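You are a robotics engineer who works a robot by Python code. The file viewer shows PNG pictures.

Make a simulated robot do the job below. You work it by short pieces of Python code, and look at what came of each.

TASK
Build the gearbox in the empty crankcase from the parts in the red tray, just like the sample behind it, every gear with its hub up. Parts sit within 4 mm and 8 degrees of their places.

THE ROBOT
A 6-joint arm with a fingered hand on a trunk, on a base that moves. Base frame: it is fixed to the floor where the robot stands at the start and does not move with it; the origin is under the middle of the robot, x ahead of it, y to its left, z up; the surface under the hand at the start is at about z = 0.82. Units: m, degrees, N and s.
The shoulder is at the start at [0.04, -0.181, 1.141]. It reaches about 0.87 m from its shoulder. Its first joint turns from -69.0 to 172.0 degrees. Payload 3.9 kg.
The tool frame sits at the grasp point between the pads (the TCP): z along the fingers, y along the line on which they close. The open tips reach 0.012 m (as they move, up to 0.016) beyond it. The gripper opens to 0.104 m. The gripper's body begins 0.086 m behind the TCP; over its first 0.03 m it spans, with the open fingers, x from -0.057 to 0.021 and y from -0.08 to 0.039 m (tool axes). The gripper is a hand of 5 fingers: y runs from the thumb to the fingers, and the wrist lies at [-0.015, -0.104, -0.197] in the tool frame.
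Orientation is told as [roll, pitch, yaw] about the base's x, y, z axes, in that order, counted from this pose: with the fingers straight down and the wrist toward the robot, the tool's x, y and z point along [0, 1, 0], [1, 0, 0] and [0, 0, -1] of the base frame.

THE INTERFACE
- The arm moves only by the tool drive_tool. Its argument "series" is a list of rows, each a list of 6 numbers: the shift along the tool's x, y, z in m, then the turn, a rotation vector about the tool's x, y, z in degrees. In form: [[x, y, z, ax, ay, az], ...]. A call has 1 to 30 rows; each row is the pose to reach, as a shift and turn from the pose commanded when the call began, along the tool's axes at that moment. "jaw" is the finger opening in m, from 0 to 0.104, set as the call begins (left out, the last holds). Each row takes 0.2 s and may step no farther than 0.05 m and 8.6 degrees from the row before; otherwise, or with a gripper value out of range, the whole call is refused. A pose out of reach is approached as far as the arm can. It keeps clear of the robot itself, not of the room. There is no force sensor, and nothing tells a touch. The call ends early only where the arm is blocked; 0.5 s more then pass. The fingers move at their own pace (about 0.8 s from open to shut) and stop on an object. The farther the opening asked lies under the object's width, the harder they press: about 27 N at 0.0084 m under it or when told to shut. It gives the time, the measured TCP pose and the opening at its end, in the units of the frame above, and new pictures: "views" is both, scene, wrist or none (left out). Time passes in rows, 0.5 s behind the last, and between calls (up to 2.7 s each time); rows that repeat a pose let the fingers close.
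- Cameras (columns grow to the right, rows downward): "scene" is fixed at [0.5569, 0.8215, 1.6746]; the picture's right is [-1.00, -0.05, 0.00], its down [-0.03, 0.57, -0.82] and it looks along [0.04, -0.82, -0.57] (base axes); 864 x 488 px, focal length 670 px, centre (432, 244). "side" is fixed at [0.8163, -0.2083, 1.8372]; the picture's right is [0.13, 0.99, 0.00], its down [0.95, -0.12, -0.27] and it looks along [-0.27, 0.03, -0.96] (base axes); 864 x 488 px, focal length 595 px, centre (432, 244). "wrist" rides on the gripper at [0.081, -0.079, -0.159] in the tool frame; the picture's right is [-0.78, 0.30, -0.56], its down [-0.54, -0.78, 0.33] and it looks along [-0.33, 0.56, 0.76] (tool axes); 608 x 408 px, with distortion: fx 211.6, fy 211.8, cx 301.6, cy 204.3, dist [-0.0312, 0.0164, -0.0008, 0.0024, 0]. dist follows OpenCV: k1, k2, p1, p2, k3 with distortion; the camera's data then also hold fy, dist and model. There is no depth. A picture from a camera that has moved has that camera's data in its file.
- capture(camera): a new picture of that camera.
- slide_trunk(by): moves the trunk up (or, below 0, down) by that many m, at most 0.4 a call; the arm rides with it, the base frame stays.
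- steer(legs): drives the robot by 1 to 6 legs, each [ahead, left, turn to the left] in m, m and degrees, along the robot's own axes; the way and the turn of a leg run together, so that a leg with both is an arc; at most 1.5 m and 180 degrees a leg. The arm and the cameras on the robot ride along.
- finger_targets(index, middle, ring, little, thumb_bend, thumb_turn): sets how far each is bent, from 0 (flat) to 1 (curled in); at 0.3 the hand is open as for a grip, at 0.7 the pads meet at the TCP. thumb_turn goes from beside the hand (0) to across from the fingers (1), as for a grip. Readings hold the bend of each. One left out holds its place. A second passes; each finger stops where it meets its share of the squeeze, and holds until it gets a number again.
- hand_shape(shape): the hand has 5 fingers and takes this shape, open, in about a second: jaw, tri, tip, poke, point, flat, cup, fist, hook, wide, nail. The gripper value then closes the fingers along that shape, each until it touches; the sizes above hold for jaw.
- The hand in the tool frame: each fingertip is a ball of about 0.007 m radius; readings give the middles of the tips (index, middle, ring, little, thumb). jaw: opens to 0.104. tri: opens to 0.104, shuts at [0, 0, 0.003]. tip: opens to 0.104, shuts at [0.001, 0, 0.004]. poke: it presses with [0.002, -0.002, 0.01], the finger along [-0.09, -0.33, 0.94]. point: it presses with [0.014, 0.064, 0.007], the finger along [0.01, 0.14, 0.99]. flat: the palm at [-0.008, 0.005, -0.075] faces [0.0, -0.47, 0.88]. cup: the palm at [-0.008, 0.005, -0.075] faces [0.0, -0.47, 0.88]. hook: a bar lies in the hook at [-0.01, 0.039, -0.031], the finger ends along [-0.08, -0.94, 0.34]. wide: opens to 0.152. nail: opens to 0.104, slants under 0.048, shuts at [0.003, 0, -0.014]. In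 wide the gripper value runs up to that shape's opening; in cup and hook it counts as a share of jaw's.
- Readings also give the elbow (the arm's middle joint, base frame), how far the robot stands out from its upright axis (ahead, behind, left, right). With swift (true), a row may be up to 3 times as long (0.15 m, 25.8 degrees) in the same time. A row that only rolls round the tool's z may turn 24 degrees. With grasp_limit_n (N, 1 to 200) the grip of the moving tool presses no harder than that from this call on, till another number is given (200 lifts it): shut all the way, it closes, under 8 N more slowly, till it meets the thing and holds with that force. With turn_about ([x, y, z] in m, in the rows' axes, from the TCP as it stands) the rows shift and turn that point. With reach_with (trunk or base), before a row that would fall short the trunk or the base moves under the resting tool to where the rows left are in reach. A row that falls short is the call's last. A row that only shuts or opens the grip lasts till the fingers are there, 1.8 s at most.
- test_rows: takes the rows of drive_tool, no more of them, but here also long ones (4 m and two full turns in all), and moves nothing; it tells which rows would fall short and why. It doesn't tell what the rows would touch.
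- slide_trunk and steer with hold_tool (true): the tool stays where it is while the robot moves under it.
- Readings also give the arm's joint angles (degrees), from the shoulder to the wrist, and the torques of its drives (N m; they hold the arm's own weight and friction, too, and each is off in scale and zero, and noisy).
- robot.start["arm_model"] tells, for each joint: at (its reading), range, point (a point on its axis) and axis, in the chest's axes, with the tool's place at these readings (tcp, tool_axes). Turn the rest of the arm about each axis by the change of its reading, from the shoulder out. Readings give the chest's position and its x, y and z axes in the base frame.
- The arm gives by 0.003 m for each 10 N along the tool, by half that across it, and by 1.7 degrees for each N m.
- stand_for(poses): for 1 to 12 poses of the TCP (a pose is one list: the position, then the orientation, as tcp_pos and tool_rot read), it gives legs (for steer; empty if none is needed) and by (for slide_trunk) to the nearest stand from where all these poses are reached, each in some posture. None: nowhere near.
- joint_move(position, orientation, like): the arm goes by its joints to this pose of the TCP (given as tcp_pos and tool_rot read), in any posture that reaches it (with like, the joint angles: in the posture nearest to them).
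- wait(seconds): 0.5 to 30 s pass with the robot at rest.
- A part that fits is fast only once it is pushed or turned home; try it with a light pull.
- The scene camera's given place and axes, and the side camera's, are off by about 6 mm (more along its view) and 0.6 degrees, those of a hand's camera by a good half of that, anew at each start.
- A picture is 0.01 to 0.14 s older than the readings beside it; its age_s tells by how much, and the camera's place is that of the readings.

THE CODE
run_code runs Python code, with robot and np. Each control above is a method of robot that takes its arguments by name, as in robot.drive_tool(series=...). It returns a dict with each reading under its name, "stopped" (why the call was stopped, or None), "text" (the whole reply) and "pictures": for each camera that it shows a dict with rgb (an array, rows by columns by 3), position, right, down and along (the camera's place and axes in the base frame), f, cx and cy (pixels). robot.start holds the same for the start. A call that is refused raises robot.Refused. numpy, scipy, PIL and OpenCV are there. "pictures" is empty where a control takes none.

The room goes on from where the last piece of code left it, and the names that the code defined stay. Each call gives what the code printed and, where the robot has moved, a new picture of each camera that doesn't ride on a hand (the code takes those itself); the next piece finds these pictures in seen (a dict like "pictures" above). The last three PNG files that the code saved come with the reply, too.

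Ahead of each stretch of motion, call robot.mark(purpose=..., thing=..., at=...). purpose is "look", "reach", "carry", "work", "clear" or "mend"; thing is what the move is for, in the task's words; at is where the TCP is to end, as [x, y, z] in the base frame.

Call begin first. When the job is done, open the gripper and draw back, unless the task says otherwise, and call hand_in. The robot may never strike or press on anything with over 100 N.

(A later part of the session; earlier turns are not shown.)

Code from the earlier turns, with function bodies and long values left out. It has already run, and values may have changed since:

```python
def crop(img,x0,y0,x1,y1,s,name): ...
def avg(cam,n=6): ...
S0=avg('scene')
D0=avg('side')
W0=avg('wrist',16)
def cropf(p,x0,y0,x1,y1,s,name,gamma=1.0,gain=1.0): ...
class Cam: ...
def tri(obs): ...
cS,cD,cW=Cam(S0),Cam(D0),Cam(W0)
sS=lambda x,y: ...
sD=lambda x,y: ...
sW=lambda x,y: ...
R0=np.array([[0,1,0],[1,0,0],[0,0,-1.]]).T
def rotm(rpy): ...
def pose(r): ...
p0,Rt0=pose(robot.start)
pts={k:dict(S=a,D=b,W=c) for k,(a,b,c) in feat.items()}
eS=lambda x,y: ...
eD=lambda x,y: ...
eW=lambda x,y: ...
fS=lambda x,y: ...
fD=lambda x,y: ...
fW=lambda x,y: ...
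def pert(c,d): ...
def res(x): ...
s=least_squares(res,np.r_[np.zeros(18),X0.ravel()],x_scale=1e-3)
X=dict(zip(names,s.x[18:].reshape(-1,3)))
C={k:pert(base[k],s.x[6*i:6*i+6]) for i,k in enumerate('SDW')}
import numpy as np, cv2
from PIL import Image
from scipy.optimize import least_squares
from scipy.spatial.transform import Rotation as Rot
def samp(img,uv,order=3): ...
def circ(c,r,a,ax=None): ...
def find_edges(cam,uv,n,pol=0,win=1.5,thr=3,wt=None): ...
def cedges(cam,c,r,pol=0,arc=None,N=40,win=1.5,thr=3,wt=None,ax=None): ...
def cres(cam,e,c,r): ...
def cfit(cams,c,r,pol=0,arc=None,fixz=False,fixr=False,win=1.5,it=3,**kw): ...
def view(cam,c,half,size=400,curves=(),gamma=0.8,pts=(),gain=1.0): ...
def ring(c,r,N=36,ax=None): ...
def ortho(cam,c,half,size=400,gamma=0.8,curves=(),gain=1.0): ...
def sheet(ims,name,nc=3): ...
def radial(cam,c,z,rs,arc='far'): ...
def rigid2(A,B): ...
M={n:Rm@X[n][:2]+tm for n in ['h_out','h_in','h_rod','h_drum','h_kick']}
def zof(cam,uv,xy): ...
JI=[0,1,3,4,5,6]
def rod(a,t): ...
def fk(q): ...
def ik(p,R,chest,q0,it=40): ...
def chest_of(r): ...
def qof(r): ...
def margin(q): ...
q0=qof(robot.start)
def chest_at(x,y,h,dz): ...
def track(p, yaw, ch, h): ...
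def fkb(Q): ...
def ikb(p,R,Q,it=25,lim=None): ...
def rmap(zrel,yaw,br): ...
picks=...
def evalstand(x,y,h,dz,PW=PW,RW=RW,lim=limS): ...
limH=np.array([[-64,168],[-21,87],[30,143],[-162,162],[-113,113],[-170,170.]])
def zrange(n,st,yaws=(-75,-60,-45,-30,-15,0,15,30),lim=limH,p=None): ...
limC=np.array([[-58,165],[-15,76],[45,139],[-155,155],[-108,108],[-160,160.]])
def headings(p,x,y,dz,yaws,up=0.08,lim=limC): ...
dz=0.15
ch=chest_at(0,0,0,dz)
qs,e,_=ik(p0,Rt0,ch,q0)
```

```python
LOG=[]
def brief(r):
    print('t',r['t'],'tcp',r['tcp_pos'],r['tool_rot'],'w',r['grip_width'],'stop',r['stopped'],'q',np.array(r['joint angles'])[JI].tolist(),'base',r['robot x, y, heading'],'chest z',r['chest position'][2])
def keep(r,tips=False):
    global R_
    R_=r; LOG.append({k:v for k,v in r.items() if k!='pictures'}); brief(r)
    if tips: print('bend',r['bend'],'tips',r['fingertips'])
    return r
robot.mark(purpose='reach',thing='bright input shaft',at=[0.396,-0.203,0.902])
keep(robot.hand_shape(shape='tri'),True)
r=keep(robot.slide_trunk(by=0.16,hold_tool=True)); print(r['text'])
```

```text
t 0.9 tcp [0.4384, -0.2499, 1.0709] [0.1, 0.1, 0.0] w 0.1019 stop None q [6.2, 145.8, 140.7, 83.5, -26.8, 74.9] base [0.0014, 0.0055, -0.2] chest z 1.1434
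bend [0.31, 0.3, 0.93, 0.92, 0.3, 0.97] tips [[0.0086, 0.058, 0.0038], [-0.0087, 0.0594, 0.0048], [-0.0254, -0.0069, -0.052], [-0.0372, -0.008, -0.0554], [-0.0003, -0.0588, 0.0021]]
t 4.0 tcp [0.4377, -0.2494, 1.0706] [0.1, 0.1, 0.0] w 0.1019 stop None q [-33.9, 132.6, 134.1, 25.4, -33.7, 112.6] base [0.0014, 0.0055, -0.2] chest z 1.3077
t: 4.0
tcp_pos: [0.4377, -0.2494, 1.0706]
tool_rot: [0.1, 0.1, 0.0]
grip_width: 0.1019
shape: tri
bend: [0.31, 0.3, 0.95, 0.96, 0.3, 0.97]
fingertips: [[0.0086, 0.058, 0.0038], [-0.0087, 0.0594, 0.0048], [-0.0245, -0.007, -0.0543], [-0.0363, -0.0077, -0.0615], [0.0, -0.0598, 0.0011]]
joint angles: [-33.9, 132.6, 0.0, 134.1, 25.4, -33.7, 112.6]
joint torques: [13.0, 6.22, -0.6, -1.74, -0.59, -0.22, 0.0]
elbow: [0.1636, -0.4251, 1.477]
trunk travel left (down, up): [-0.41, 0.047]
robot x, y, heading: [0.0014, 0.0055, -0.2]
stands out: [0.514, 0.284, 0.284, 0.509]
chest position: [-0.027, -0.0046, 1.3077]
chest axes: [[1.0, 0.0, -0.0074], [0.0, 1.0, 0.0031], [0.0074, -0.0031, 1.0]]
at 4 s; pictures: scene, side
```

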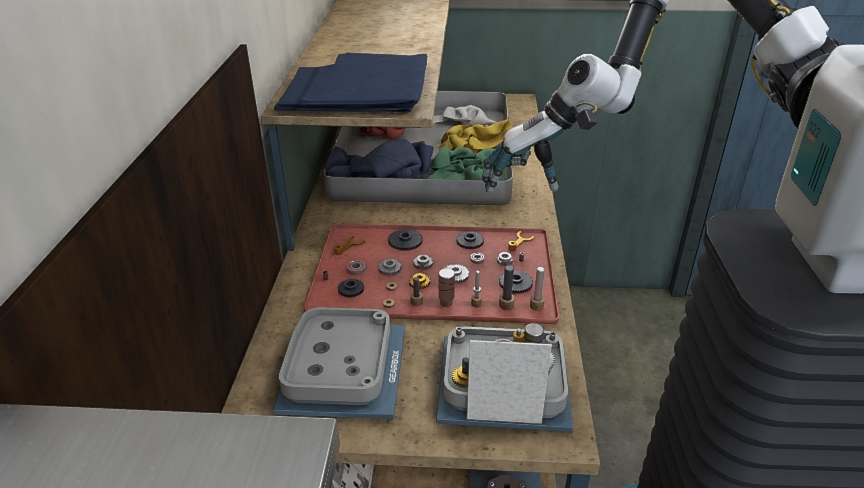

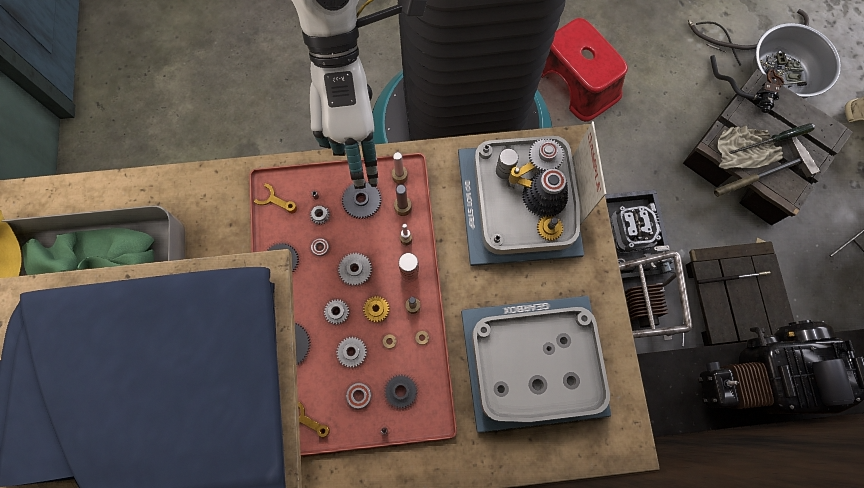

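```python
def chest_at(x,y,h,dz):
    t=min(dz/0.1643,1.07); tilt=6.55-6.13*t; cx=0.0019-0.029*t
    Rz=Rot.from_euler('z',h,degrees=True).as_matrix()
    return np.array([x,y,1.1434+dz])+Rz@np.array([cx,-0.003,0]),Rz@Rot.from_euler('y',tilt,degrees=True).as_matrix()
for st in [(0.035,-0.03,0.164),(0.035,-0.03,0.10)]:
    print(st)
    for n in picks: print('  ',n,headings(X[n],*st,(-40,-15,10,35),0.06))
    print('   hin',headings([0.791,0.0265,0.885],*st,(0,15,30,45),0.14))
    print('   hout',headings([0.79,-0.027,0.885],*st,(0,15,30,45),0.14))
print(headings(X['in_top'],0,0,0.164,(-40,-30,-15,0,10,25),0.06), zrange('in_top',(0,0,0,0.164),(-45,-30,-15,0,15,30)))
for yw in (-15,0,15):
    ok,Q,P,sv=evalstand(0,0,0,0.164,np.array([[0.40,-0.204,0.90],[0.41,-0.204,0.97]]),np.array([rotm([0,0,yw])]*2),limH); print(yw,ok,np.round(Q),P[:,2])
```

```text
(0.035, -0.03, 0.164)
   in_top {-40: (20, 20), 35: (0, 0)}
   out_top {-40: (15, 20), -15: (10, 20), 10: (0, 15), 35: (-10, 15)}
   rod_top {-40: (10, 25), -15: (5, 30), 10: (0, 25), 35: (-10, 20)}
   drum_top {-40: (5, 35), -15: (0, 30), 10: (-5, 25), 35: (-10, 25)}
   kick_top {-40: (0, 40), -15: (0, 35), 10: (-5, 30), 35: (-15, 30)}
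   d1 {-40: (10, 30), -15: (5, 30), 10: (10, 25), 35: (20, 30)}
   d2 {-40: (0, 30), -15: (-5, 20), 10: (-15, 15), 35: (-20, 10)}
   d3 {-40: (-25, 15), -15: (-30, 15), 10: (-30, 10), 35: (-20, 10)}
   d4 {-40: (35, 50), -15: (25, 45), 10: (25, 45), 35: (35, 45)}
   s1 {-40: (-15, 20), -15: (-20, 10), 10: (-25, 10), 35: (-30, 5)}
   s2 {-40: (-10, 30), -15: (-15, 30), 10: (-15, 25), 35: (-5, 25)}
   s3 {-40: (10, 40), -15: (5, 35), 10: (5, 35), 35: (15, 35)}
   s4 {-40: (-10, 30), -15: (-10, 25), 10: (-20, 20), 35: (-25, 20)}
   gold {-40: (-5, 35), -15: (-10, 35), 10: (-15, 30), 35: (-10, 30)}
   bS {-40: (-15, 20), -15: (-20, 15), 10: (-25, 15), 35: (-30, 15)}
   bL {-40: (35, 45), -15: (30, 45), 10: (30, 40), 35: (45, 45)}
   fk1 {-40: (-20, 10), -15: (-30, 5), 10: (-30, 5), 35: (-30, 0)}
   fk2 {}
   dw1 {-40: (-15, 15), -15: (-20, 10), 10: (-30, 5), 35: (-30, 0)}
   dw2 {-40: (55, 55), -15: (50, 50), 10: (50, 50)}
   hin {0: (40, 60), 15: (35, 60), 30: (35, 55), 45: (40, 55)}
   hout {0: (35, 55), 15: (30, 55), 30: (35, 50), 45: (35, 50)}
(0.035, -0.03, 0.1)
   in_top {}
   out_top {}
   rod_top {-40: (10, 10), -15: (5, 10), 10: (0, 15), 35: (5, 15)}
   drum_top {-40: (5, 15), -15: (5, 25), 10: (-5, 20), 35: (-10, 20)}
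   kick_top {-40: (5, 25), -15: (0, 30), 10: (-5, 25), 35: (-10, 25)}
   d1 {-40: (-5, 25), -15: (-5, 20), 10: (-5, 20), 35: (10, 20)}
   d2 {-40: (0, 15), -15: (-5, 10), 10: (-15, 5), 35: (-15, 5)}
   d3 {-40: (-25, 10), -15: (-30, 5), 10: (-30, 5), 35: (-30, 5)}
   d4 {-40: (20, 45), -15: (15, 40), 10: (15, 40), 35: (20, 40)}
   s1 {-40: (-10, 10), -15: (-20, 5), 10: (-25, 0), 35: (-30, 0)}
   s2 {-40: (-10, 25), -15: (-15, 20), 10: (-20, 20), 35: (-15, 20)}
   s3 {-40: (0, 35), -15: (-5, 30), 10: (-5, 25), 35: (0, 25)}
   s4 {-40: (-5, 25), -15: (-10, 20), 10: (-15, 15), 35: (-20, 15)}
   gold {-40: (-5, 30), -15: (-10, 25), 10: (-15, 25), 35: (-20, 20)}
   bS {-40: (-15, 15), -15: (-20, 10), 10: (-25, 5), 35: (-30, 5)}
   bL {-40: (20, 40), -15: (15, 35), 10: (15, 35), 35: (25, 35)}
   fk1 {-40: (-20, 5), -15: (-25, 0), 10: (-30, -5), 35: (-30, -5)}
   fk2 {-40: (40, 45), -15: (35, 40)}
   dw1 {-40: (-15, 10), -15: (-20, 0), 10: (-25, 0), 35: (-25, -5)}
   dw2 {-40: (40, 50), -15: (35, 45), 10: (35, 45)}
   hin {0: (30, 55), 15: (25, 55), 30: (25, 55), 45: (30, 55)}
   hout {0: (25, 50), 15: (20, 50), 30: (25, 50), 45: (25, 50)}
{-40: (10, 20), -30: (10, 15), -15: (5, 10), 0: (0, 5), 10: (-5, 5), 25: (-10, 5)} {-15: 15, 0: 12, 15: 11, 30: 14}
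-15 [ True  True] [[ -3. -15. 120. -20. -79.   6.]
 [  6. -16. 126. -23. -92.   2.]] [[ 0.0222 -0.099   0.9868]
 [ 0.071  -0.0885  0.995 ]]
0 [ True  True] [[ -3.  -7. 123.  -5. -82.  -4.]
 [  5.  -8. 129.  -7. -96.  -5.]] [[ 0.0199 -0.1398  0.979 ]
 [ 0.0698 -0.1337  0.9849]]
15 [ True  True] [[ -3.   1. 124.  10. -85. -12.]
 [  5.   1. 130.  10. -99. -10.]] [[ 0.0216 -0.187   0.9765]
 [ 0.0692 -0.1884  0.9814]]
at 4 s; pictures: none, as the robot has not moved
```

```python
qa=qof(R_)
for h in (8,12,15):
  for yw in (-30,-15):
    ok,Q,P,sv=evalstand(0,0,h,0.164,np.array([[0.396,-0.203,0.90],[0.405,-0.20,0.985]]),np.array([rotm([0,0,yw])]*2),limH); ch=chest_at(0,0,h,0.164)
    print(h,yw,ok,np.round(Q).tolist(),'elbow robot frame',np.round((P[:,2]-ch[0])@ch[1],2).tolist(),sv)
h=12; ch=chest_at(0,0,h,0.164)
ok,Q,P,sv=evalstand(0,0,h,0.164,np.array([[0.405,-0.20,0.985]]),np.array([rotm([0,0,-20])]),limH)
Qs=qa+(Q[0]-qa)*np.linspace(0,1,9)[:,None]; tp,tR,PP_,_=fkb(Qs); print(np.round(tp@ch[1].T+ch[0],2).T); print(np.round(PP_[:,2]@ch[1].T+ch[0],2).T)
```

```text
8 -30 [ True  True] [[-7.0, -10.0, 122.0, -30.0, -82.0, 29.0], [4.0, -13.0, 129.0, -33.0, -98.0, 20.0]] elbow robot frame [[0.03, -0.12, -0.33], [0.09, -0.11, -0.32]] [0.0786 0.0667]
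8 -15 [ True  True] [[-9.0, -4.0, 126.0, -17.0, -81.0, 18.0], [2.0, -6.0, 134.0, -18.0, -99.0, 13.0]] elbow robot frame [[0.02, -0.16, -0.33], [0.08, -0.15, -0.33]] [0.0729 0.0576]
12 -30 [ True  True] [[-10.0, -5.0, 125.0, -28.0, -84.0, 35.0], [1.0, -6.0, 132.0, -30.0, -101.0, 26.0]] elbow robot frame [[0.01, -0.15, -0.33], [0.08, -0.14, -0.33]] [0.0757 0.0618]
12 -15 [ True  True] [[-13.0, 2.0, 128.0, -14.0, -82.0, 26.0], [-2.0, 2.0, 137.0, -14.0, -101.0, 21.0]] elbow robot frame [[-0.01, -0.19, -0.33], [0.06, -0.19, -0.33]] [0.0682 0.0505]
15 -30 [ True  True] [[-13.0, -1.0, 127.0, -26.0, -86.0, 40.0], [-1.0, -1.0, 135.0, -27.0, -103.0, 32.0]] elbow robot frame [[-0.0, -0.17, -0.33], [0.06, -0.17, -0.33]] [0.0725 0.0568]
15 -15 [ True  True] [[-16.0, 7.0, 130.0, -13.0, -82.0, 32.0], [-5.0, 9.0, 139.0, -11.0, -102.0, 28.0]] elbow robot frame [[-0.02, -0.22, -0.32], [0.04, -0.23, -0.33]] [0.0637 0.044 ]
[[ 0.48  0.5   0.51  0.52  0.51  0.49  0.47  0.44  0.41]
 [-0.15 -0.19 -0.23 -0.27 -0.29 -0.3  -0.29 -0.26 -0.2 ]
 [ 1.07  1.09  1.1   1.1   1.09  1.07  1.04  1.01  0.98]]
[[ 0.25  0.21  0.17  0.13  0.1   0.08  0.07  0.07  0.07]
 [-0.38 -0.45 -0.48 -0.49 -0.47 -0.42 -0.35 -0.26 -0.16]
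 [ 1.48  1.42  1.34  1.26  1.17  1.09  1.03  0.99  0.98]]
at 4 s; pictures: none, as the robot has not moved
```

```python
mot=r'''
from scipy.spatial.transform import Slerp
def asR(o):
    if np.isscalar(o): return rotm([0,0,o])
    o=np.asarray(o,float); return o if o.shape==(3,3) else rotm(o)
def rpy_of(R): return Rot.from_matrix(R@R0.T).as_euler('xyz',degrees=True)
def plan(wps,start=None,acc=0.30,wmax=33.,vend=0.0):
    """wps: list of (pos, orientation or None, vmax on the way to it, blend radius). returns poses at 0.2 s"""
    p,R=CMD if start is None else start
    Ps=[np.array(p)];Rs=[R];V=[0];B=[0]
    for w in wps:
        Ps.append(np.array(w[0],float)); Rs.append(Rs[-1] if w[1] is None else asR(w[1])); V.append(w[2]); B.append(w[3] if len(w)>3 else 0)
    n=len(Ps); rv=[Rot.from_matrix(r@R.T).as_rotvec() for r in Rs]
    Z=np.c_[np.array(Ps),np.array(rv)]; L=[0]+[max(np.linalg.norm(Ps[i]-Ps[i-1]),0.05*np.linalg.norm(rv[i]-rv[i-1]),1e-6) for i in range(1,n)]
    D=[Z[0]];VV=[V[1]]; cur=Z[0]
    for i in range(1,n):
        if i<n-1:
            fa=min(B[i]/L[i],1.0 if i==1 else 0.5); fb=min(B[i]/L[i+1],1.0 if i==n-2 else 0.5)
            a=Z[i]+(Z[i-1]-Z[i])*fa; b=Z[i]+(Z[i+1]-Z[i])*fb
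        else: a=b=Z[i]
        for t in np.linspace(0,1,60)[1:]: D.append(cur+(a-cur)*t); VV.append(V[i])
        if i<n-1:
            for t in np.linspace(0,1,60)[1:]: D.append((1-t)**2*a+2*t*(1-t)*Z[i]+t*t*b); VV.append(V[i]*(1-t)+V[i+1]*t)
        cur=b
    D=np.array(D); VV=np.array(VV,float); dp=np.linalg.norm(np.diff(D[:,:3],axis=0),axis=1); dr=np.degrees(np.linalg.norm(np.diff(D[:,3:],axis=0),axis=1))
    ds=np.maximum(np.maximum(dp,dr*0.001),1e-9); v=VV.copy(); v[1:]=np.minimum(v[1:],wmax*ds/np.maximum(dr,1e-9)); v[0]=0.01; v[-1]=min(v[-1],0.008+vend)
    for i in range(1,len(v)): v[i]=min(v[i],np.sqrt(v[i-1]**2+2*acc*ds[i-1]))
    for i in range(len(v)-2,-1,-1): v[i]=min(v[i],np.sqrt(v[i+1]**2+2*acc*ds[i]))
    T=np.r_[0,np.cumsum(2*ds/(v[1:]+v[:-1]))]; N=max(1,int(np.ceil(T[-1]/0.2))); ts=np.arange(1,N+1)/N*T[-1]
    O=np.stack([np.interp(ts,T,D[:,k]) for k in range(6)],1)
    return [(o[:3],Rot.from_rotvec(o[3:]).as_matrix()@R) for o in O]
def rows_of(poses,start=None):
    p,R=CMD if start is None else start
    return [[round(float(x),5) for x in np.r_[R.T@(a-p),np.degrees(Rot.from_matrix(R.T@b).as_rotvec())]] for a,b in poses]
def simulate(poses,r=None,show=True):
    r=R_ if r is None else r; ch=chest_of(r); q=qof(r); Q=[];E=[];PP=[]
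    for a,b in poses:
        q,e,P=ik(a,b,ch,q); Q.append(q);E.append(e);PP.append(P)
    Q=np.array(Q); PP=np.array(PP)
    if show: print('rows',len(poses),'err',round(max(E),4),'qmin',np.round(Q.min(0)),'qmax',np.round(Q.max(0)),'step',np.round(np.abs(np.diff(np.vstack([qof(r),Q]),axis=0)).max()),'elbow zmin',round(PP[:,2,2].min(),3))
    return Q,PP
def test(poses):
    simulate(poses); t=robot.test_rows(series=rows_of(poses[:30])); print(t['text']); return t
def run(poses,jaw=None,tips=False,**kw):
    global CMD
    while poses:
        part,poses=poses[:30],poses[30:]
        if jaw is not None: kw['jaw']=jaw
        r=keep(robot.drive_tool(series=rows_of(part),**kw),tips)
        if r['stopped']:
            CMD=pose(r); print('STOPPED',r['stopped']); return r
        CMD=part[-1]; print('  off cmd mm',np.round((pose(r)[0]-CMD[0])*1000,1),'deg',np.round(np.degrees(Rot.from_matrix(pose(r)[1]@CMD[1].T).as_rotvec()),2))
    return r
def resync():
    global CMD
    CMD=pose(R_)
VIEWS=[]
def shot(tag,n=6,fixed=True):
    d={'tag':tag,'tcp':pose(R_),'tips':np.array(R_['fingertips']),'w':R_['grip_width'],'W':avg('wrist',n)}
    if fixed: d['S']=avg('scene',2); d['D']=avg('side',2)
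    for k in 'WSD':
        if k in d: d[k]['fl']=d[k]['fl'].astype(np.float32)
    VIEWS.append(d); return d
'''
open('mot.py','w').write(mot); exec(mot)
VIEWS.append({'tag':'start','tcp':(p0,Rt0),'tips':np.array(robot.start['fingertips']),'W':W0,'S':S0,'D':D0})
v=shot('raised')
resync()
print('sign',tri([(C['S'],(470,341)),(C['D'],(606,194))]),tri([(C['S'],(551.5,345)),(C['D'],(593,122))]))
for yw in (0,15,25):
    ps=plan([([0.40,-0.205,0.98],yw,0.15,0.04),([0.396,-0.203,0.905],yw,0.1)]); test(ps)
```

```text
sign (array([0.5351, 0.096 , 1.0041]), [array([-0.3,  0.1]), array([-0.1, -0.2])]) (array([0.4168, 0.1007, 1.004 ]), [array([-0.3,  0.1]), array([-0.1, -0.3])])
rows 9 err 0.0 qmin [-68. 133. 123. -10. -48. 115.] qmax [-36. 151. 134.  22. -34. 159.] step 9.0 elbow zmin 1.385
would fall short: row 8, 9 (row 8: joint 2 at its end (1 is at the shoulder); short by 0.018 m and 0.0 degrees; another posture of the arm reaches the last pose; with reach_with the robot looks for a place from which the rows are in reach)
fingertips at the last pose, as now bent (base frame): [[0.455, -0.193, 0.905], [0.456, -0.211, 0.904], [0.389, -0.227, 0.963], [0.388, -0.239, 0.97], [0.337, -0.202, 0.905]]
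rows 9 err 0.0 qmin [-68. 132. 118. -26. -37. 114.] qmax [-36. 146. 134.  22. -32. 154.] step 10.0 elbow zmin 1.383
would fall short: row 9 (row 9: joint 1, 2 at its end (1 is at the shoulder); short by 0.003 m and 0.0 degrees; the last pose is in reach with the trunk moved by -0.05 m; with reach_with the robot looks for a place from which the rows are in reach)
fingertips at the last pose, as now bent (base frame): [[0.45, -0.179, 0.905], [0.456, -0.196, 0.904], [0.396, -0.228, 0.963], [0.398, -0.24, 0.97], [0.339, -0.218, 0.905]]
rows 10 err 0.0 qmin [-67. 130. 113. -40. -33. 113.] qmax [-35. 145. 134.  23. -24. 159.] step 13.0 elbow zmin 1.386
every row is in reach
fingertips at the last pose, as now bent (base frame): [[0.445, -0.17, 0.905], [0.454, -0.186, 0.904], [0.401, -0.228, 0.963], [0.405, -0.239, 0.97], [0.342, -0.228, 0.906]]
at 4 s; pictures: scene, side
```

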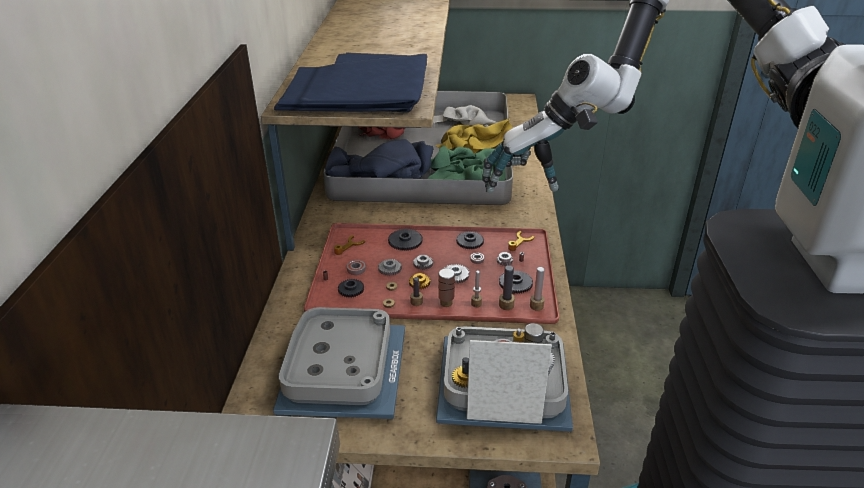

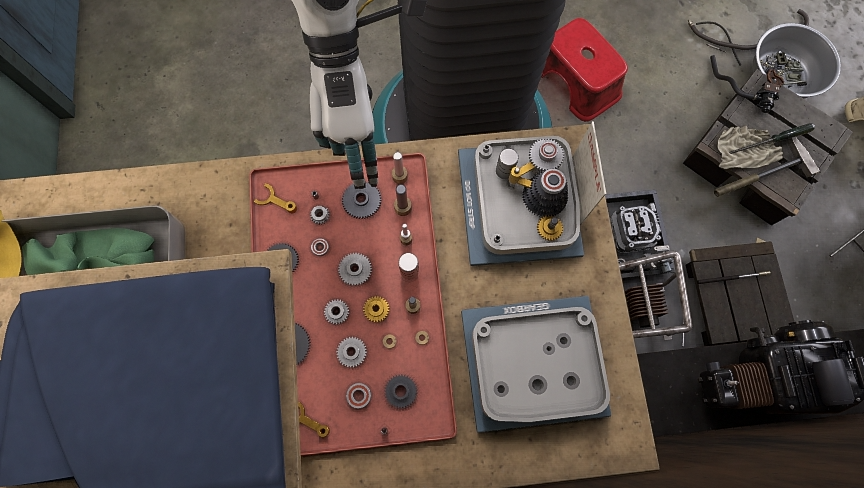

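```python
for yw in (25,30,35,45):
    ps=plan([([0.40,-0.205,0.98],yw,0.15,0.04),([0.396,-0.203,0.908],yw,0.1)]); Q,_=simulate(ps); print(yw,np.round(Q[-1]),np.round(Q[-3]), robot.test_rows(series=rows_of(ps))['text'].split('\n')[0])
print(robot.test_rows(series=rows_of(ps)).keys())
```

```text
rows 9 err 0.0 qmin [-66. 130. 114. -39. -33. 113.] qmax [-36. 144. 134.  22. -24. 158.] step 13.0 elbow zmin 1.388
25 [-66. 144. 114. -39. -30. 158.] [-61. 141. 117. -36. -27. 152.] every row is in reach
rows 10 err 0.0 qmin [-66. 130. 111. -49. -33. 112.] qmax [-35. 145. 134.  23. -19. 164.] step 17.0 elbow zmin 1.391
30 [-66. 145. 111. -49. -26. 164.] [-61. 142. 113. -47. -23. 160.] every row is in reach
rows 10 err 0.0 qmin [-65. 129. 108. -61. -33. 111.] qmax [-35. 147. 133.  22. -14. 173.] step 35.0 elbow zmin 1.395
35 [-65. 147. 108. -60. -24. 173.] [-61. 145. 110. -61. -21. 173.] every row is in reach
rows 11 err 0.0325 qmin [-65. 128. 103. -91. -32. 107.] qmax [-35. 151. 133.  22.  -7. 201.] step 59.0 elbow zmin 1.402
45 [-65. 151. 103. -83. -24. 192.] [-60. 150. 105. -87. -21. 196.] would fall short: row 6, 7, 8, 9, 10, 11 (row 6: the arm can't take that pose from this posture; short by 0.006 m and 2.0 degrees; another posture of the arm reaches the last pose; with reach_with the robot looks for a place from which the rows are in reach)
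dict_keys(['stopped', 'text', 'would fall short', 'fingertips at the last pose, as now bent (base frame)', 'pictures'])
at 4 s; pictures: scene, side
```

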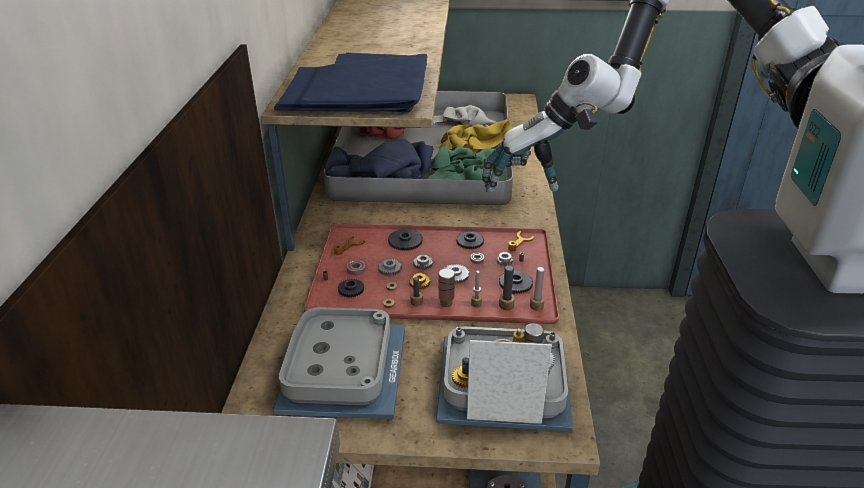

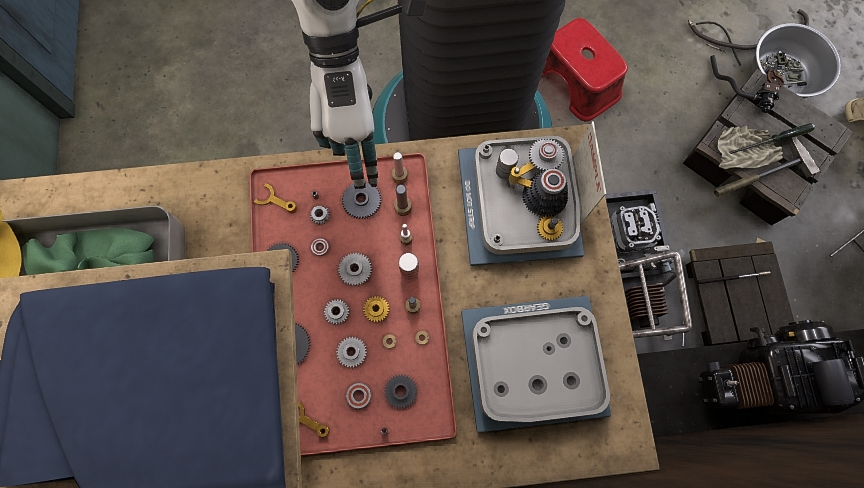

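```python
robot.mark(purpose='reach',thing='bright input shaft',at=[0.396,-0.203,0.909])
ps=plan([([0.398,-0.204,0.985],25,0.15,0.04),([0.3955,-0.2032,0.945],25,0.1)])
run(ps,jaw=0.036,tips=True)
v=shot('pre_in')
cropf(v['W'],0,0,608,408,2,'a.png')
```

```text
t 6.2 tcp [0.3954, -0.2017, 0.9446] [-0.1, -0.1, 24.8] w 0.0358 stop None q [-59.1, 139.9, 120.0, -30.9, -27.0, 146.2] base [0.0014, 0.0055, -0.2] chest z 1.3076
bend [0.56, 0.56, 0.95, 0.96, 0.57, 1.0] tips [[0.0089, 0.0251, 0.0043], [-0.0087, 0.0251, 0.0033], [-0.0245, -0.007, -0.0543], [-0.0355, -0.0072, -0.0614], [-0.0004, -0.0261, 0.0028]]
  off cmd mm [-0.1  1.5 -0.4] deg [-0.05 -0.13 -0.2 ]
at 6 s; pictures: scene, side, a.png
```

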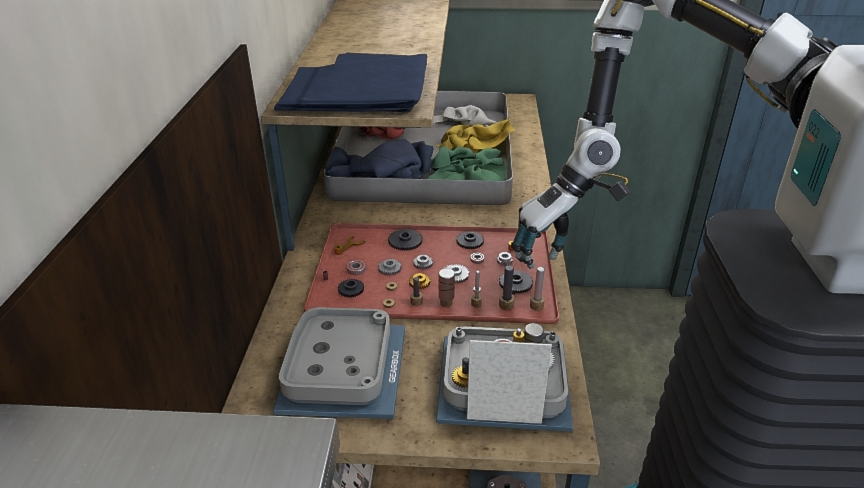

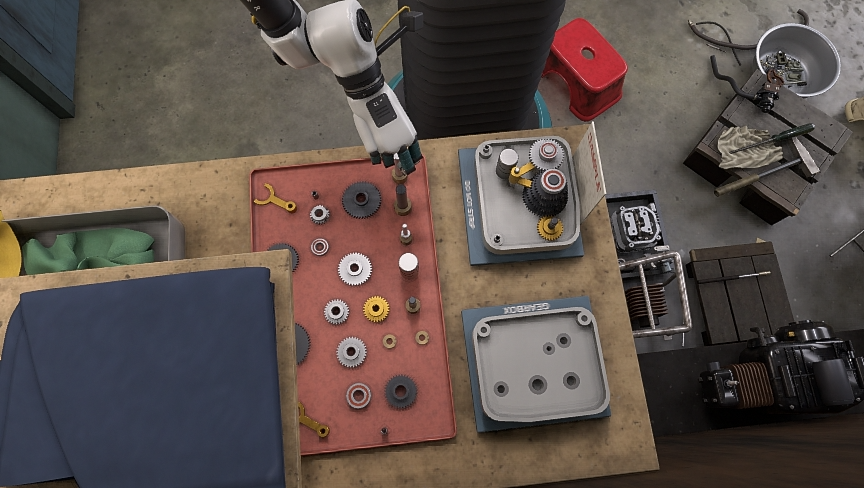

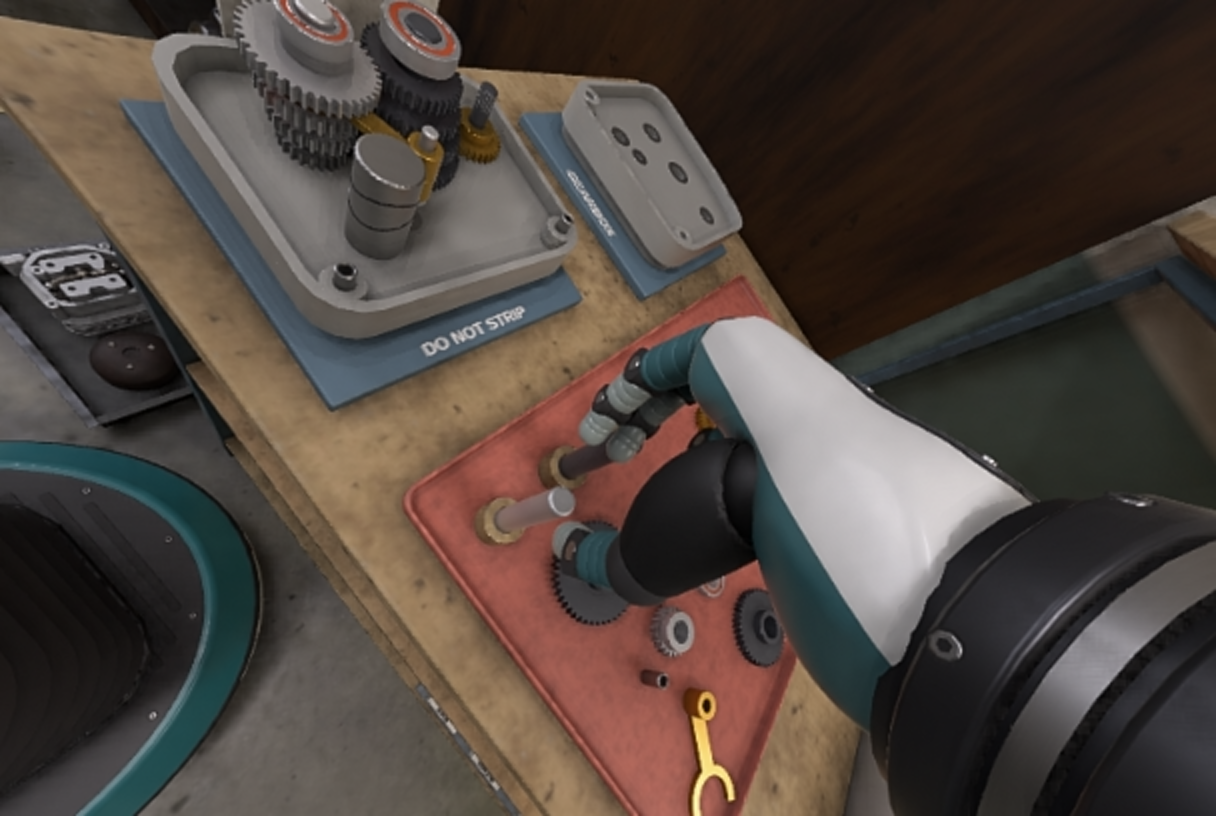

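```python
ba=r'''
BODY=np.array([(350,158),(385,155),(440,192),(515,242),(560,238),(610,243),(610,410),(432,410),(432,365),(383,322),(370,283),(335,303),(303,293),(305,253),(333,225),(346,210),(340,190)])
MOUNT0=(Rt0.T@(cW.pos-p0),cW.R@Rt0)
def wcam(v,mount=None,d=None):
    """wrist camera of a view from its TCP reading, the mount correction and a correction d of the TCP pose"""
    mount=CAL['W'] if mount is None else mount
    c=Cam(v['W']); c0pos,c0R=c.pos,c.R
    Rt=c0R.T@MOUNT0[1]; pt=v['tcp'][0]
    if d is not None: pt=pt+d[:3]; Rt=Rot.from_rotvec(d[3:]).as_matrix()@Rt
    c.pos=pt+Rt@MOUNT0[0]; c.R=MOUNT0[1]@Rt.T; c=pert(c,mount); c.tcp=(pt,Rt); return c
def fcam(v,k): return pert(Cam(v[k]),CAL[k])
def handmask(v,extra=()):
    c=wcam(v); m=np.zeros((408,608),np.uint8); cv2.fillPoly(m,[BODY],1); pt,Rt=c.tcp; T=c.proj(v['tips']@Rt.T+pt)
    ii=lambda p:tuple(int(round(x)) for x in p)
    for i,k in ((0,(352,175)),(1,(362,190))):
        t=v['tips'][i]; mid=c.proj((np.array([t[0]+0.002,0.032+0.45*t[1],-0.032]))@Rt.T+pt)
        cv2.line(m,ii(k),ii(mid),1,34); cv2.line(m,ii(mid),ii(T[i]),1,27)
    cv2.line(m,(320,278),ii(T[4]),1,36)
    for P in extra: cv2.fillConvexPoly(m,cv2.convexHull(np.round(c.proj(P)).astype(np.int32)),1)
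    return m
def unmasked(e,m):
    if m is None or len(e)==0: return e
    i=np.clip(e.astype(int),0,[m.shape[1]-1,m.shape[0]-1]); return e[m[i[:,1],i[:,0]]==0]
def inview(c,p,mg=6):
    uv=c.proj(p); H,W=c.img.shape[:2]; v=(p-c.pos)@c.R.T
    return v[2]>0.03 and abs(v[0]/v[2])<1.6 and abs(v[1]/v[2])<1.1 and mg<uv[0]<W-mg and mg<uv[1]<H-mg
'''
open('ba.py','w').write(ba); exec(ba)
CAL={k:s.x[6*i:6*i+6].copy() for i,k in enumerate('SDW')}
v=VIEWS[-1]; c=wcam(v); m=handmask(v)
X['m_out']=np.r_[M['h_out'],0.9405]; X['m_in']=np.r_[M['h_in'],0.9388]
for n in ['h_kick','h_out','h_in','h_rod','h_drum','h_dA','h_dB','m_drum','m_rod','m_kick','m_dA','m_dB','m_out','m_in','in_top','s1','d3','fk1','dw1']: print(n,np.round(c.proj(X[n]),1),end='; ')
a=cropf(v['W'],100,0,420,400,3,None); 
for n in X:
    q=(c.proj(X[n])-[100,0])*3; cv2.circle(a,(int(q[0]),int(q[1])),2,(0,255,0),-1)
for t in v['tips']:
    q=(c.proj(c.tcp[1]@t+c.tcp[0])-[100,0])*3; cv2.circle(a,(int(q[0]),int(q[1])),2,(255,0,255),-1)
mm=cv2.resize(m[0:400,100:420],None,fx=3,fy=3,interpolation=0); a[cv2.morphologyEx(mm,cv2.MORPH_GRADIENT,np.ones((2,2)))>0]=(0,255,255)
Image.fromarray(a).save('a.png')
```

```text
h_kick [353.4 107.8]; h_out [339.2  86.4]; h_in [326.1  66.5]; h_rod [319.9  78.4]; h_drum [310.5  68.4]; h_dA [342.1 117.9]; h_dB [295.5  47.7]; m_drum [197.2  80.6]; m_rod [216.9  66.7]; m_kick [246.2  43.7]; m_dA [284.9 109.3]; m_dB [174.5 135.1]; m_out [212.9  15.8]; m_in [159.5   9. ]; in_top [282.4 250.5]; s1 [340.9 314.4]; d3 [385.7 312.8]; fk1 [354.1 351.2]; dw1 [331.9 338.9];
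at 6 s; pictures: a.png
```

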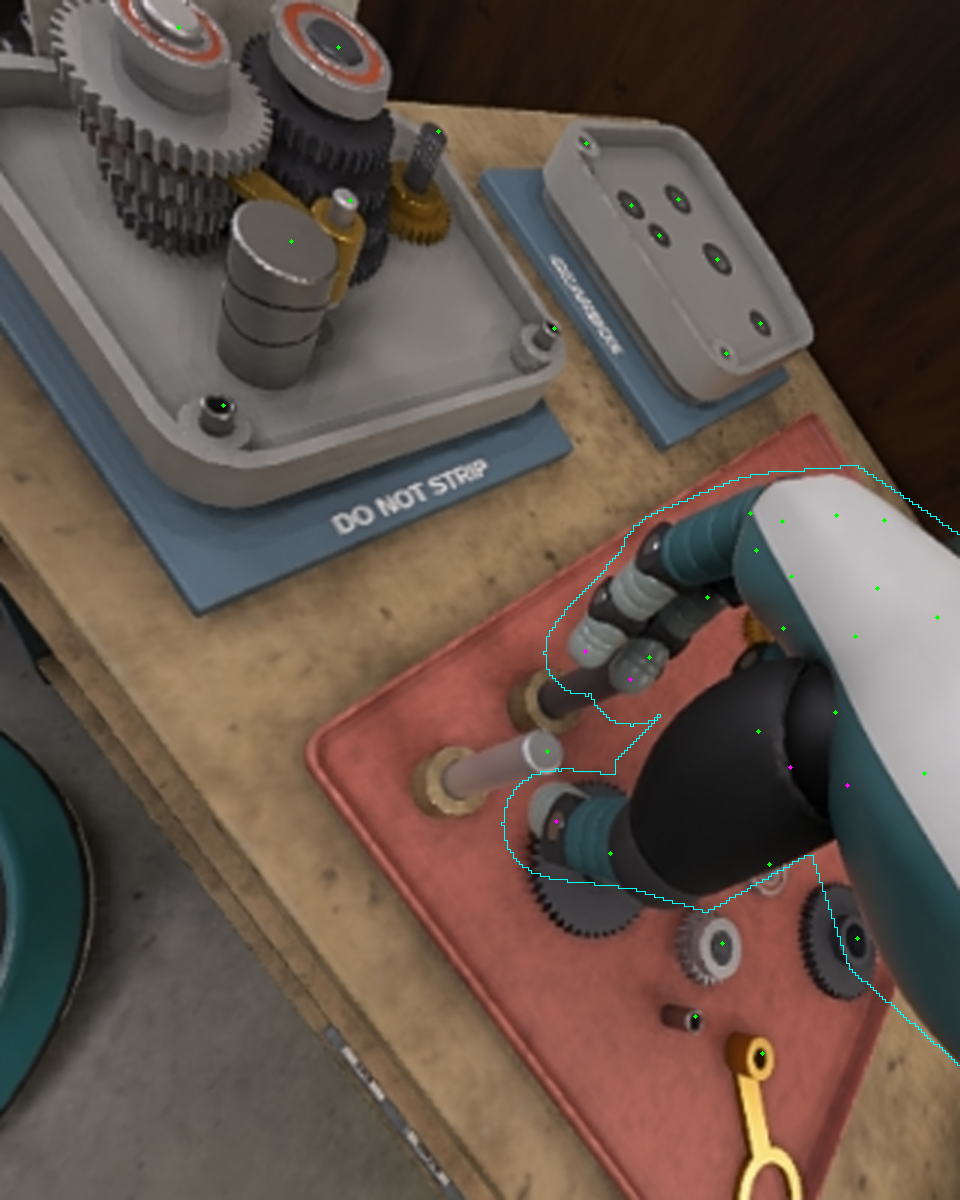

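```python
g3=lambda x,y:(100+x/3,y/3)
OBS={}
for n,d in pts.items():
    OBS[n]={('S',0):d['S'],('D',0):d['D'],('W',0):d['W']}
for n,uv in dict(m_drum=g3(286,241),m_rod=g3(343,198),m_kick=g3(432,131),m_dA=g3(547,328),m_dB=g3(217,406),in_top=g3(543,751),s1=g3(720,944),h_kick=g3(759,323),h_out=g3(717,258),h_in=g3(677,198),h_rod=g3(658,235),h_drum=g3(630,204)).items(): OBS[n][('W',2)]=uv
OBS['fk1']={('S',0):sS(1274,167),('D',0):sD(201,263),('W',2):g3(759,1056)}
OBS['dw1']={('S',0):sS(1330,233),('D',0):sD(298,214),('W',2):g3(692,1020)}
names=list(OBS); vi=[0,2]
anch=[(('S',0),4,(440+685/6,30+943/6),1.5),(('S',0),0,(440+296/6,30+945/6),1.5),(('W',0),4,sW(548,985),1.5),(('W',2),0,g3(590,646),1.5),(('W',2),1,g3(633,671),1.5)]
def res(x):
    cams={('S',0):pert(cS,x[:6]),('D',0):pert(cD,x[6:12])}; r=[]
    for j,i in enumerate(vi):
        d=x[18+6*j:24+6*j]; cams[('W',i)]=wcam(VIEWS[i],x[12:18],d); r+=list(d/np.array([.0005]*3+[.0015]*3))
    Xs=x[18+6*len(vi):].reshape(-1,3)
    for n,Xi in zip(names,Xs):
        for k,uv in OBS[n].items(): r+=list((cams[k].proj(Xi)-uv)/0.25)
    for k,i,uv,sg in anch:
        pt,Rt=cams[('W',k[1])].tcp; r+=list((cams[k].proj(Rt@VIEWS[k[1]]['tips'][i]+pt)-uv)/sg)
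    r+=list(x[0:6]/np.array([.004,.004,.008,.008,.008,.008]))+list(x[6:12]/np.array([.004,.004,.008,.008,.008,.008]))+list(x[12:18]/np.array([.002,.002,.004,.004,.004,.004]))
    g=lambda n:Xs[names.index(n)][2]
    for grp in (['h_kick','h_out','h_in','h_rod','h_drum'],['h_dA','h_dB'],['ringA','ringB'],['m_dA','m_dB'],['d2','d4','s1','s2','s3','s4','gold','fk1']):
        z=np.array([g(n) for n in grp]); r+=list((z-z.mean())/0.0003)
    return np.array(r)
s=least_squares(res,np.r_[CAL['S'],CAL['D'],CAL['W'],np.zeros(12),np.array([X[n] for n in names]).ravel()],x_scale=1e-3)
print(s.cost,len(s.fun)); print(s.x[:30].reshape(-1,6))
cov=np.linalg.inv(s.jac.T@s.jac); sd=np.sqrt(np.diag(cov)); print(sd[12:18])
Xn=dict(zip(names,s.x[30:].reshape(-1,3)))
for n in ['in_top','out_top','s1','d4','h_in','h_out','h_dA','m_drum']: print(n,Xn[n],np.round((Xn[n]-X[n])*1000,1),sd[30:].reshape(-1,3)[names.index(n)])
print('in-out',np.linalg.norm(Xn['h_in']-Xn['h_out']),'shaft row',np.linalg.norm(Xn['in_top'][:2]-Xn['kick_top'][:2])/4)
```

```text
63.706503140289634 263
[[-0.0001  0.0002 -0.0113 -0.0082 -0.0016 -0.01  ]
 [ 0.001  -0.0016  0.008  -0.0008 -0.0079  0.0019]
 [ 0.0023  0.0012  0.0101  0.0017  0.0041  0.0011]
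 [-0.0004  0.0003  0.     -0.0004  0.0002  0.0003]
 [ 0.0004 -0.0003 -0.      0.0007  0.0007 -0.0001]]
[0.0007 0.0008 0.0015 0.002  0.002  0.0022]
in_top [ 0.3952 -0.2036  0.9141] [-0.9 -0.6 -2.2] [0.0009 0.0009 0.0016]
out_top [ 0.4549 -0.2047  0.9134] [-0.9 -0.7 -2.7] [0.0009 0.0009 0.0017]
s1 [ 0.4517 -0.3518  0.8379] [-0.9 -1.1 -3.1] [0.0011 0.0011 0.0018]
d4 [ 0.7716 -0.2446  0.8379] [ 0.5 -0.8 -3.1] [0.0018 0.0014 0.0018]
h_in [0.7916 0.0269 0.8642] [ 0.6  0.4 -2.6] [0.0019 0.0017 0.0017]
h_out [ 0.791  -0.0272  0.8642] [ 0.6  0.1 -2.6] [0.0019 0.0016 0.0017]
h_dA [ 0.6961 -0.1005  0.8781] [ 0.1 -0.2 -2.8] [0.0016 0.0013 0.0017]
m_drum [ 0.4238 -0.0204  0.923 ] [-0.9 -0.  -2.5] [0.001  0.0011 0.0016]
in-out 0.05406725293379244 shaft row 0.05974371273727771
at 6 s; pictures: none, as the robot has not moved
```

```python
CAL={k:s.x[6*i:6*i+6].copy() for i,k in enumerate('SDW')}
for n in X:
    if n not in Xn: X[n]=X[n]+[0,-0.0008,-0.003]
X.update(Xn)
real=pose(R_)[0]+s.x[24:27]
tgt=np.array([0.3941,-0.2041,0.9070]); d=tgt-real
ps=plan([(CMD[0]+[d[0],d[1],-0.015],None,0.06,0.01),(CMD[0]+d,None,0.05)])
t=robot.test_rows(series=rows_of(ps)); print(t['would fall short'] if 'would fall short' in t else t['text'])
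run(ps)
v=shot('at_in',4)
sheet([view(wcam(v),tgt,0.04,500),view(fcam(v,'S'),tgt,0.05,500,[ring(X['in_top'],.0065,16),v['tips'][[0,1,4]]@v['tcp'][1].T+v['tcp'][0]])],'a.png',2)
```

```text
every row is in reach
fingertips at the last pose, as now bent (base frame): [[0.413, -0.186, 0.906], [0.421, -0.202, 0.906], [0.398, -0.23, 0.965], [0.402, -0.241, 0.972], [0.371, -0.216, 0.907]]
t 8.2 tcp [0.3945, -0.2057, 0.9101] [-0.2, 0.0, 24.8] w 0.0358 stop None q [-65.6, 143.1, 115.3, -37.1, -30.2, 154.4] base [0.0014, 0.0055, -0.2] chest z 1.3076
  off cmd mm [ 0.7 -0.4  2.7] deg [-0.18 -0.08 -0.2 ]
at 8 s; pictures: scene, side, a.png
```

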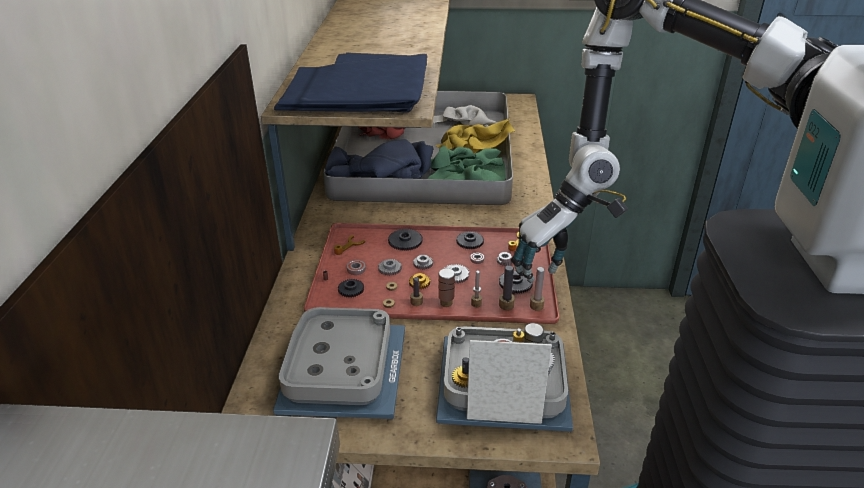

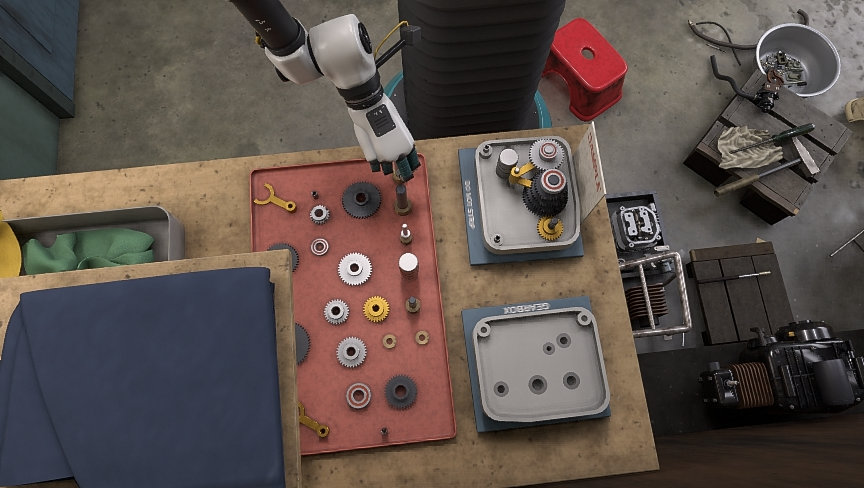

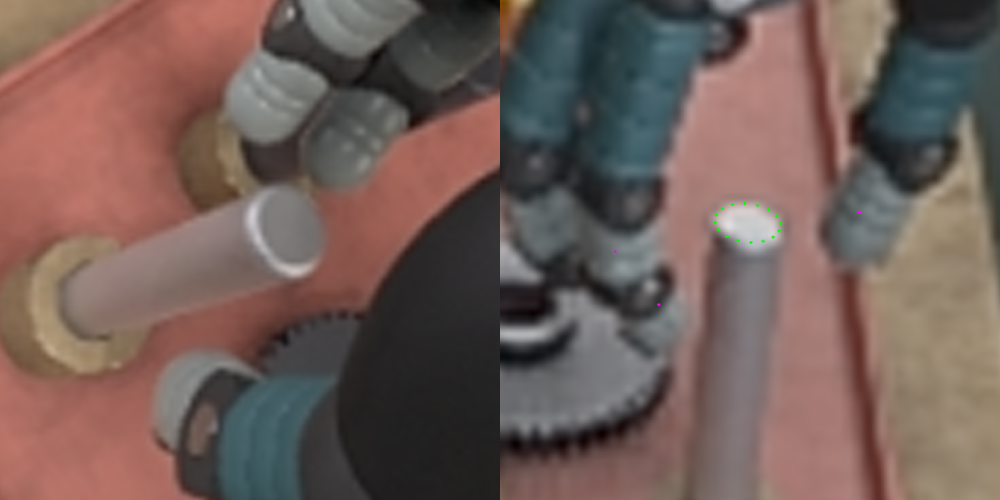

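```python
for v in VIEWS:
    c=Cam(v['W']); Rt=c.R.T@MOUNT0[1]; print(v['tag'],v['tcp'][0],c.pos-Rt@MOUNT0[0],rpy_of(Rt))
w=robot.capture(camera='wrist'); print(w['text'],w['taken'])
c=Cam(w['pictures']['wrist']); Rt=c.R.T@MOUNT0[1]; print(c.pos-Rt@MOUNT0[0],rpy_of(Rt))
v=VIEWS[-1]; c=wcam(v)
a=cropf(v['W'],100,0,420,400,3,None); 
for n in X:
    q=(c.proj(X[n])-[100,0])*3; cv2.circle(a,(int(q[0]),int(q[1])),2,(0,255,0),-1)
for t in v['tips']:
    q=(c.proj(c.tcp[1]@t+c.tcp[0])-[100,0])*3; cv2.circle(a,(int(q[0]),int(q[1])),2,(255,0,255),-1)
Image.fromarray(a).save('a.png')
ims=[]
for v in VIEWS:
    tp=v['tips'][[0,1,4]]@v['tcp'][1].T+v['tcp'][0]
    ims.append(view(fcam(v,'S'),v['tcp'][0],0.075,400,[tp]))
for v in VIEWS:
    tp=v['tips'][[0,1,4]]@v['tcp'][1].T+v['tcp'][0]
    ims.append(view(fcam(v,'D'),v['tcp'][0],0.075,400,[tp]))
sheet(ims,'b.png',4)
```

```text
start [ 0.4388 -0.2495  1.0705] [ 0.4388 -0.2495  1.0705] [0.1 0.1 0. ]
raised [ 0.4377 -0.2494  1.0706] [ 0.4381 -0.2498  1.0702] [0.1181 0.1671 0.0112]
pre_in [ 0.3954 -0.2017  0.9446] [ 0.3959 -0.2014  0.9435] [-0.3443 -0.0033 24.6788]
at_in [ 0.3945 -0.2057  0.9101] [ 0.3942 -0.204   0.9078] [-0.3042  0.0697 24.7896]
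taken 
[ 0.3942 -0.204   0.9078] [-0.3042  0.0697 24.7896]
at 8 s; pictures: a.png, b.png
```

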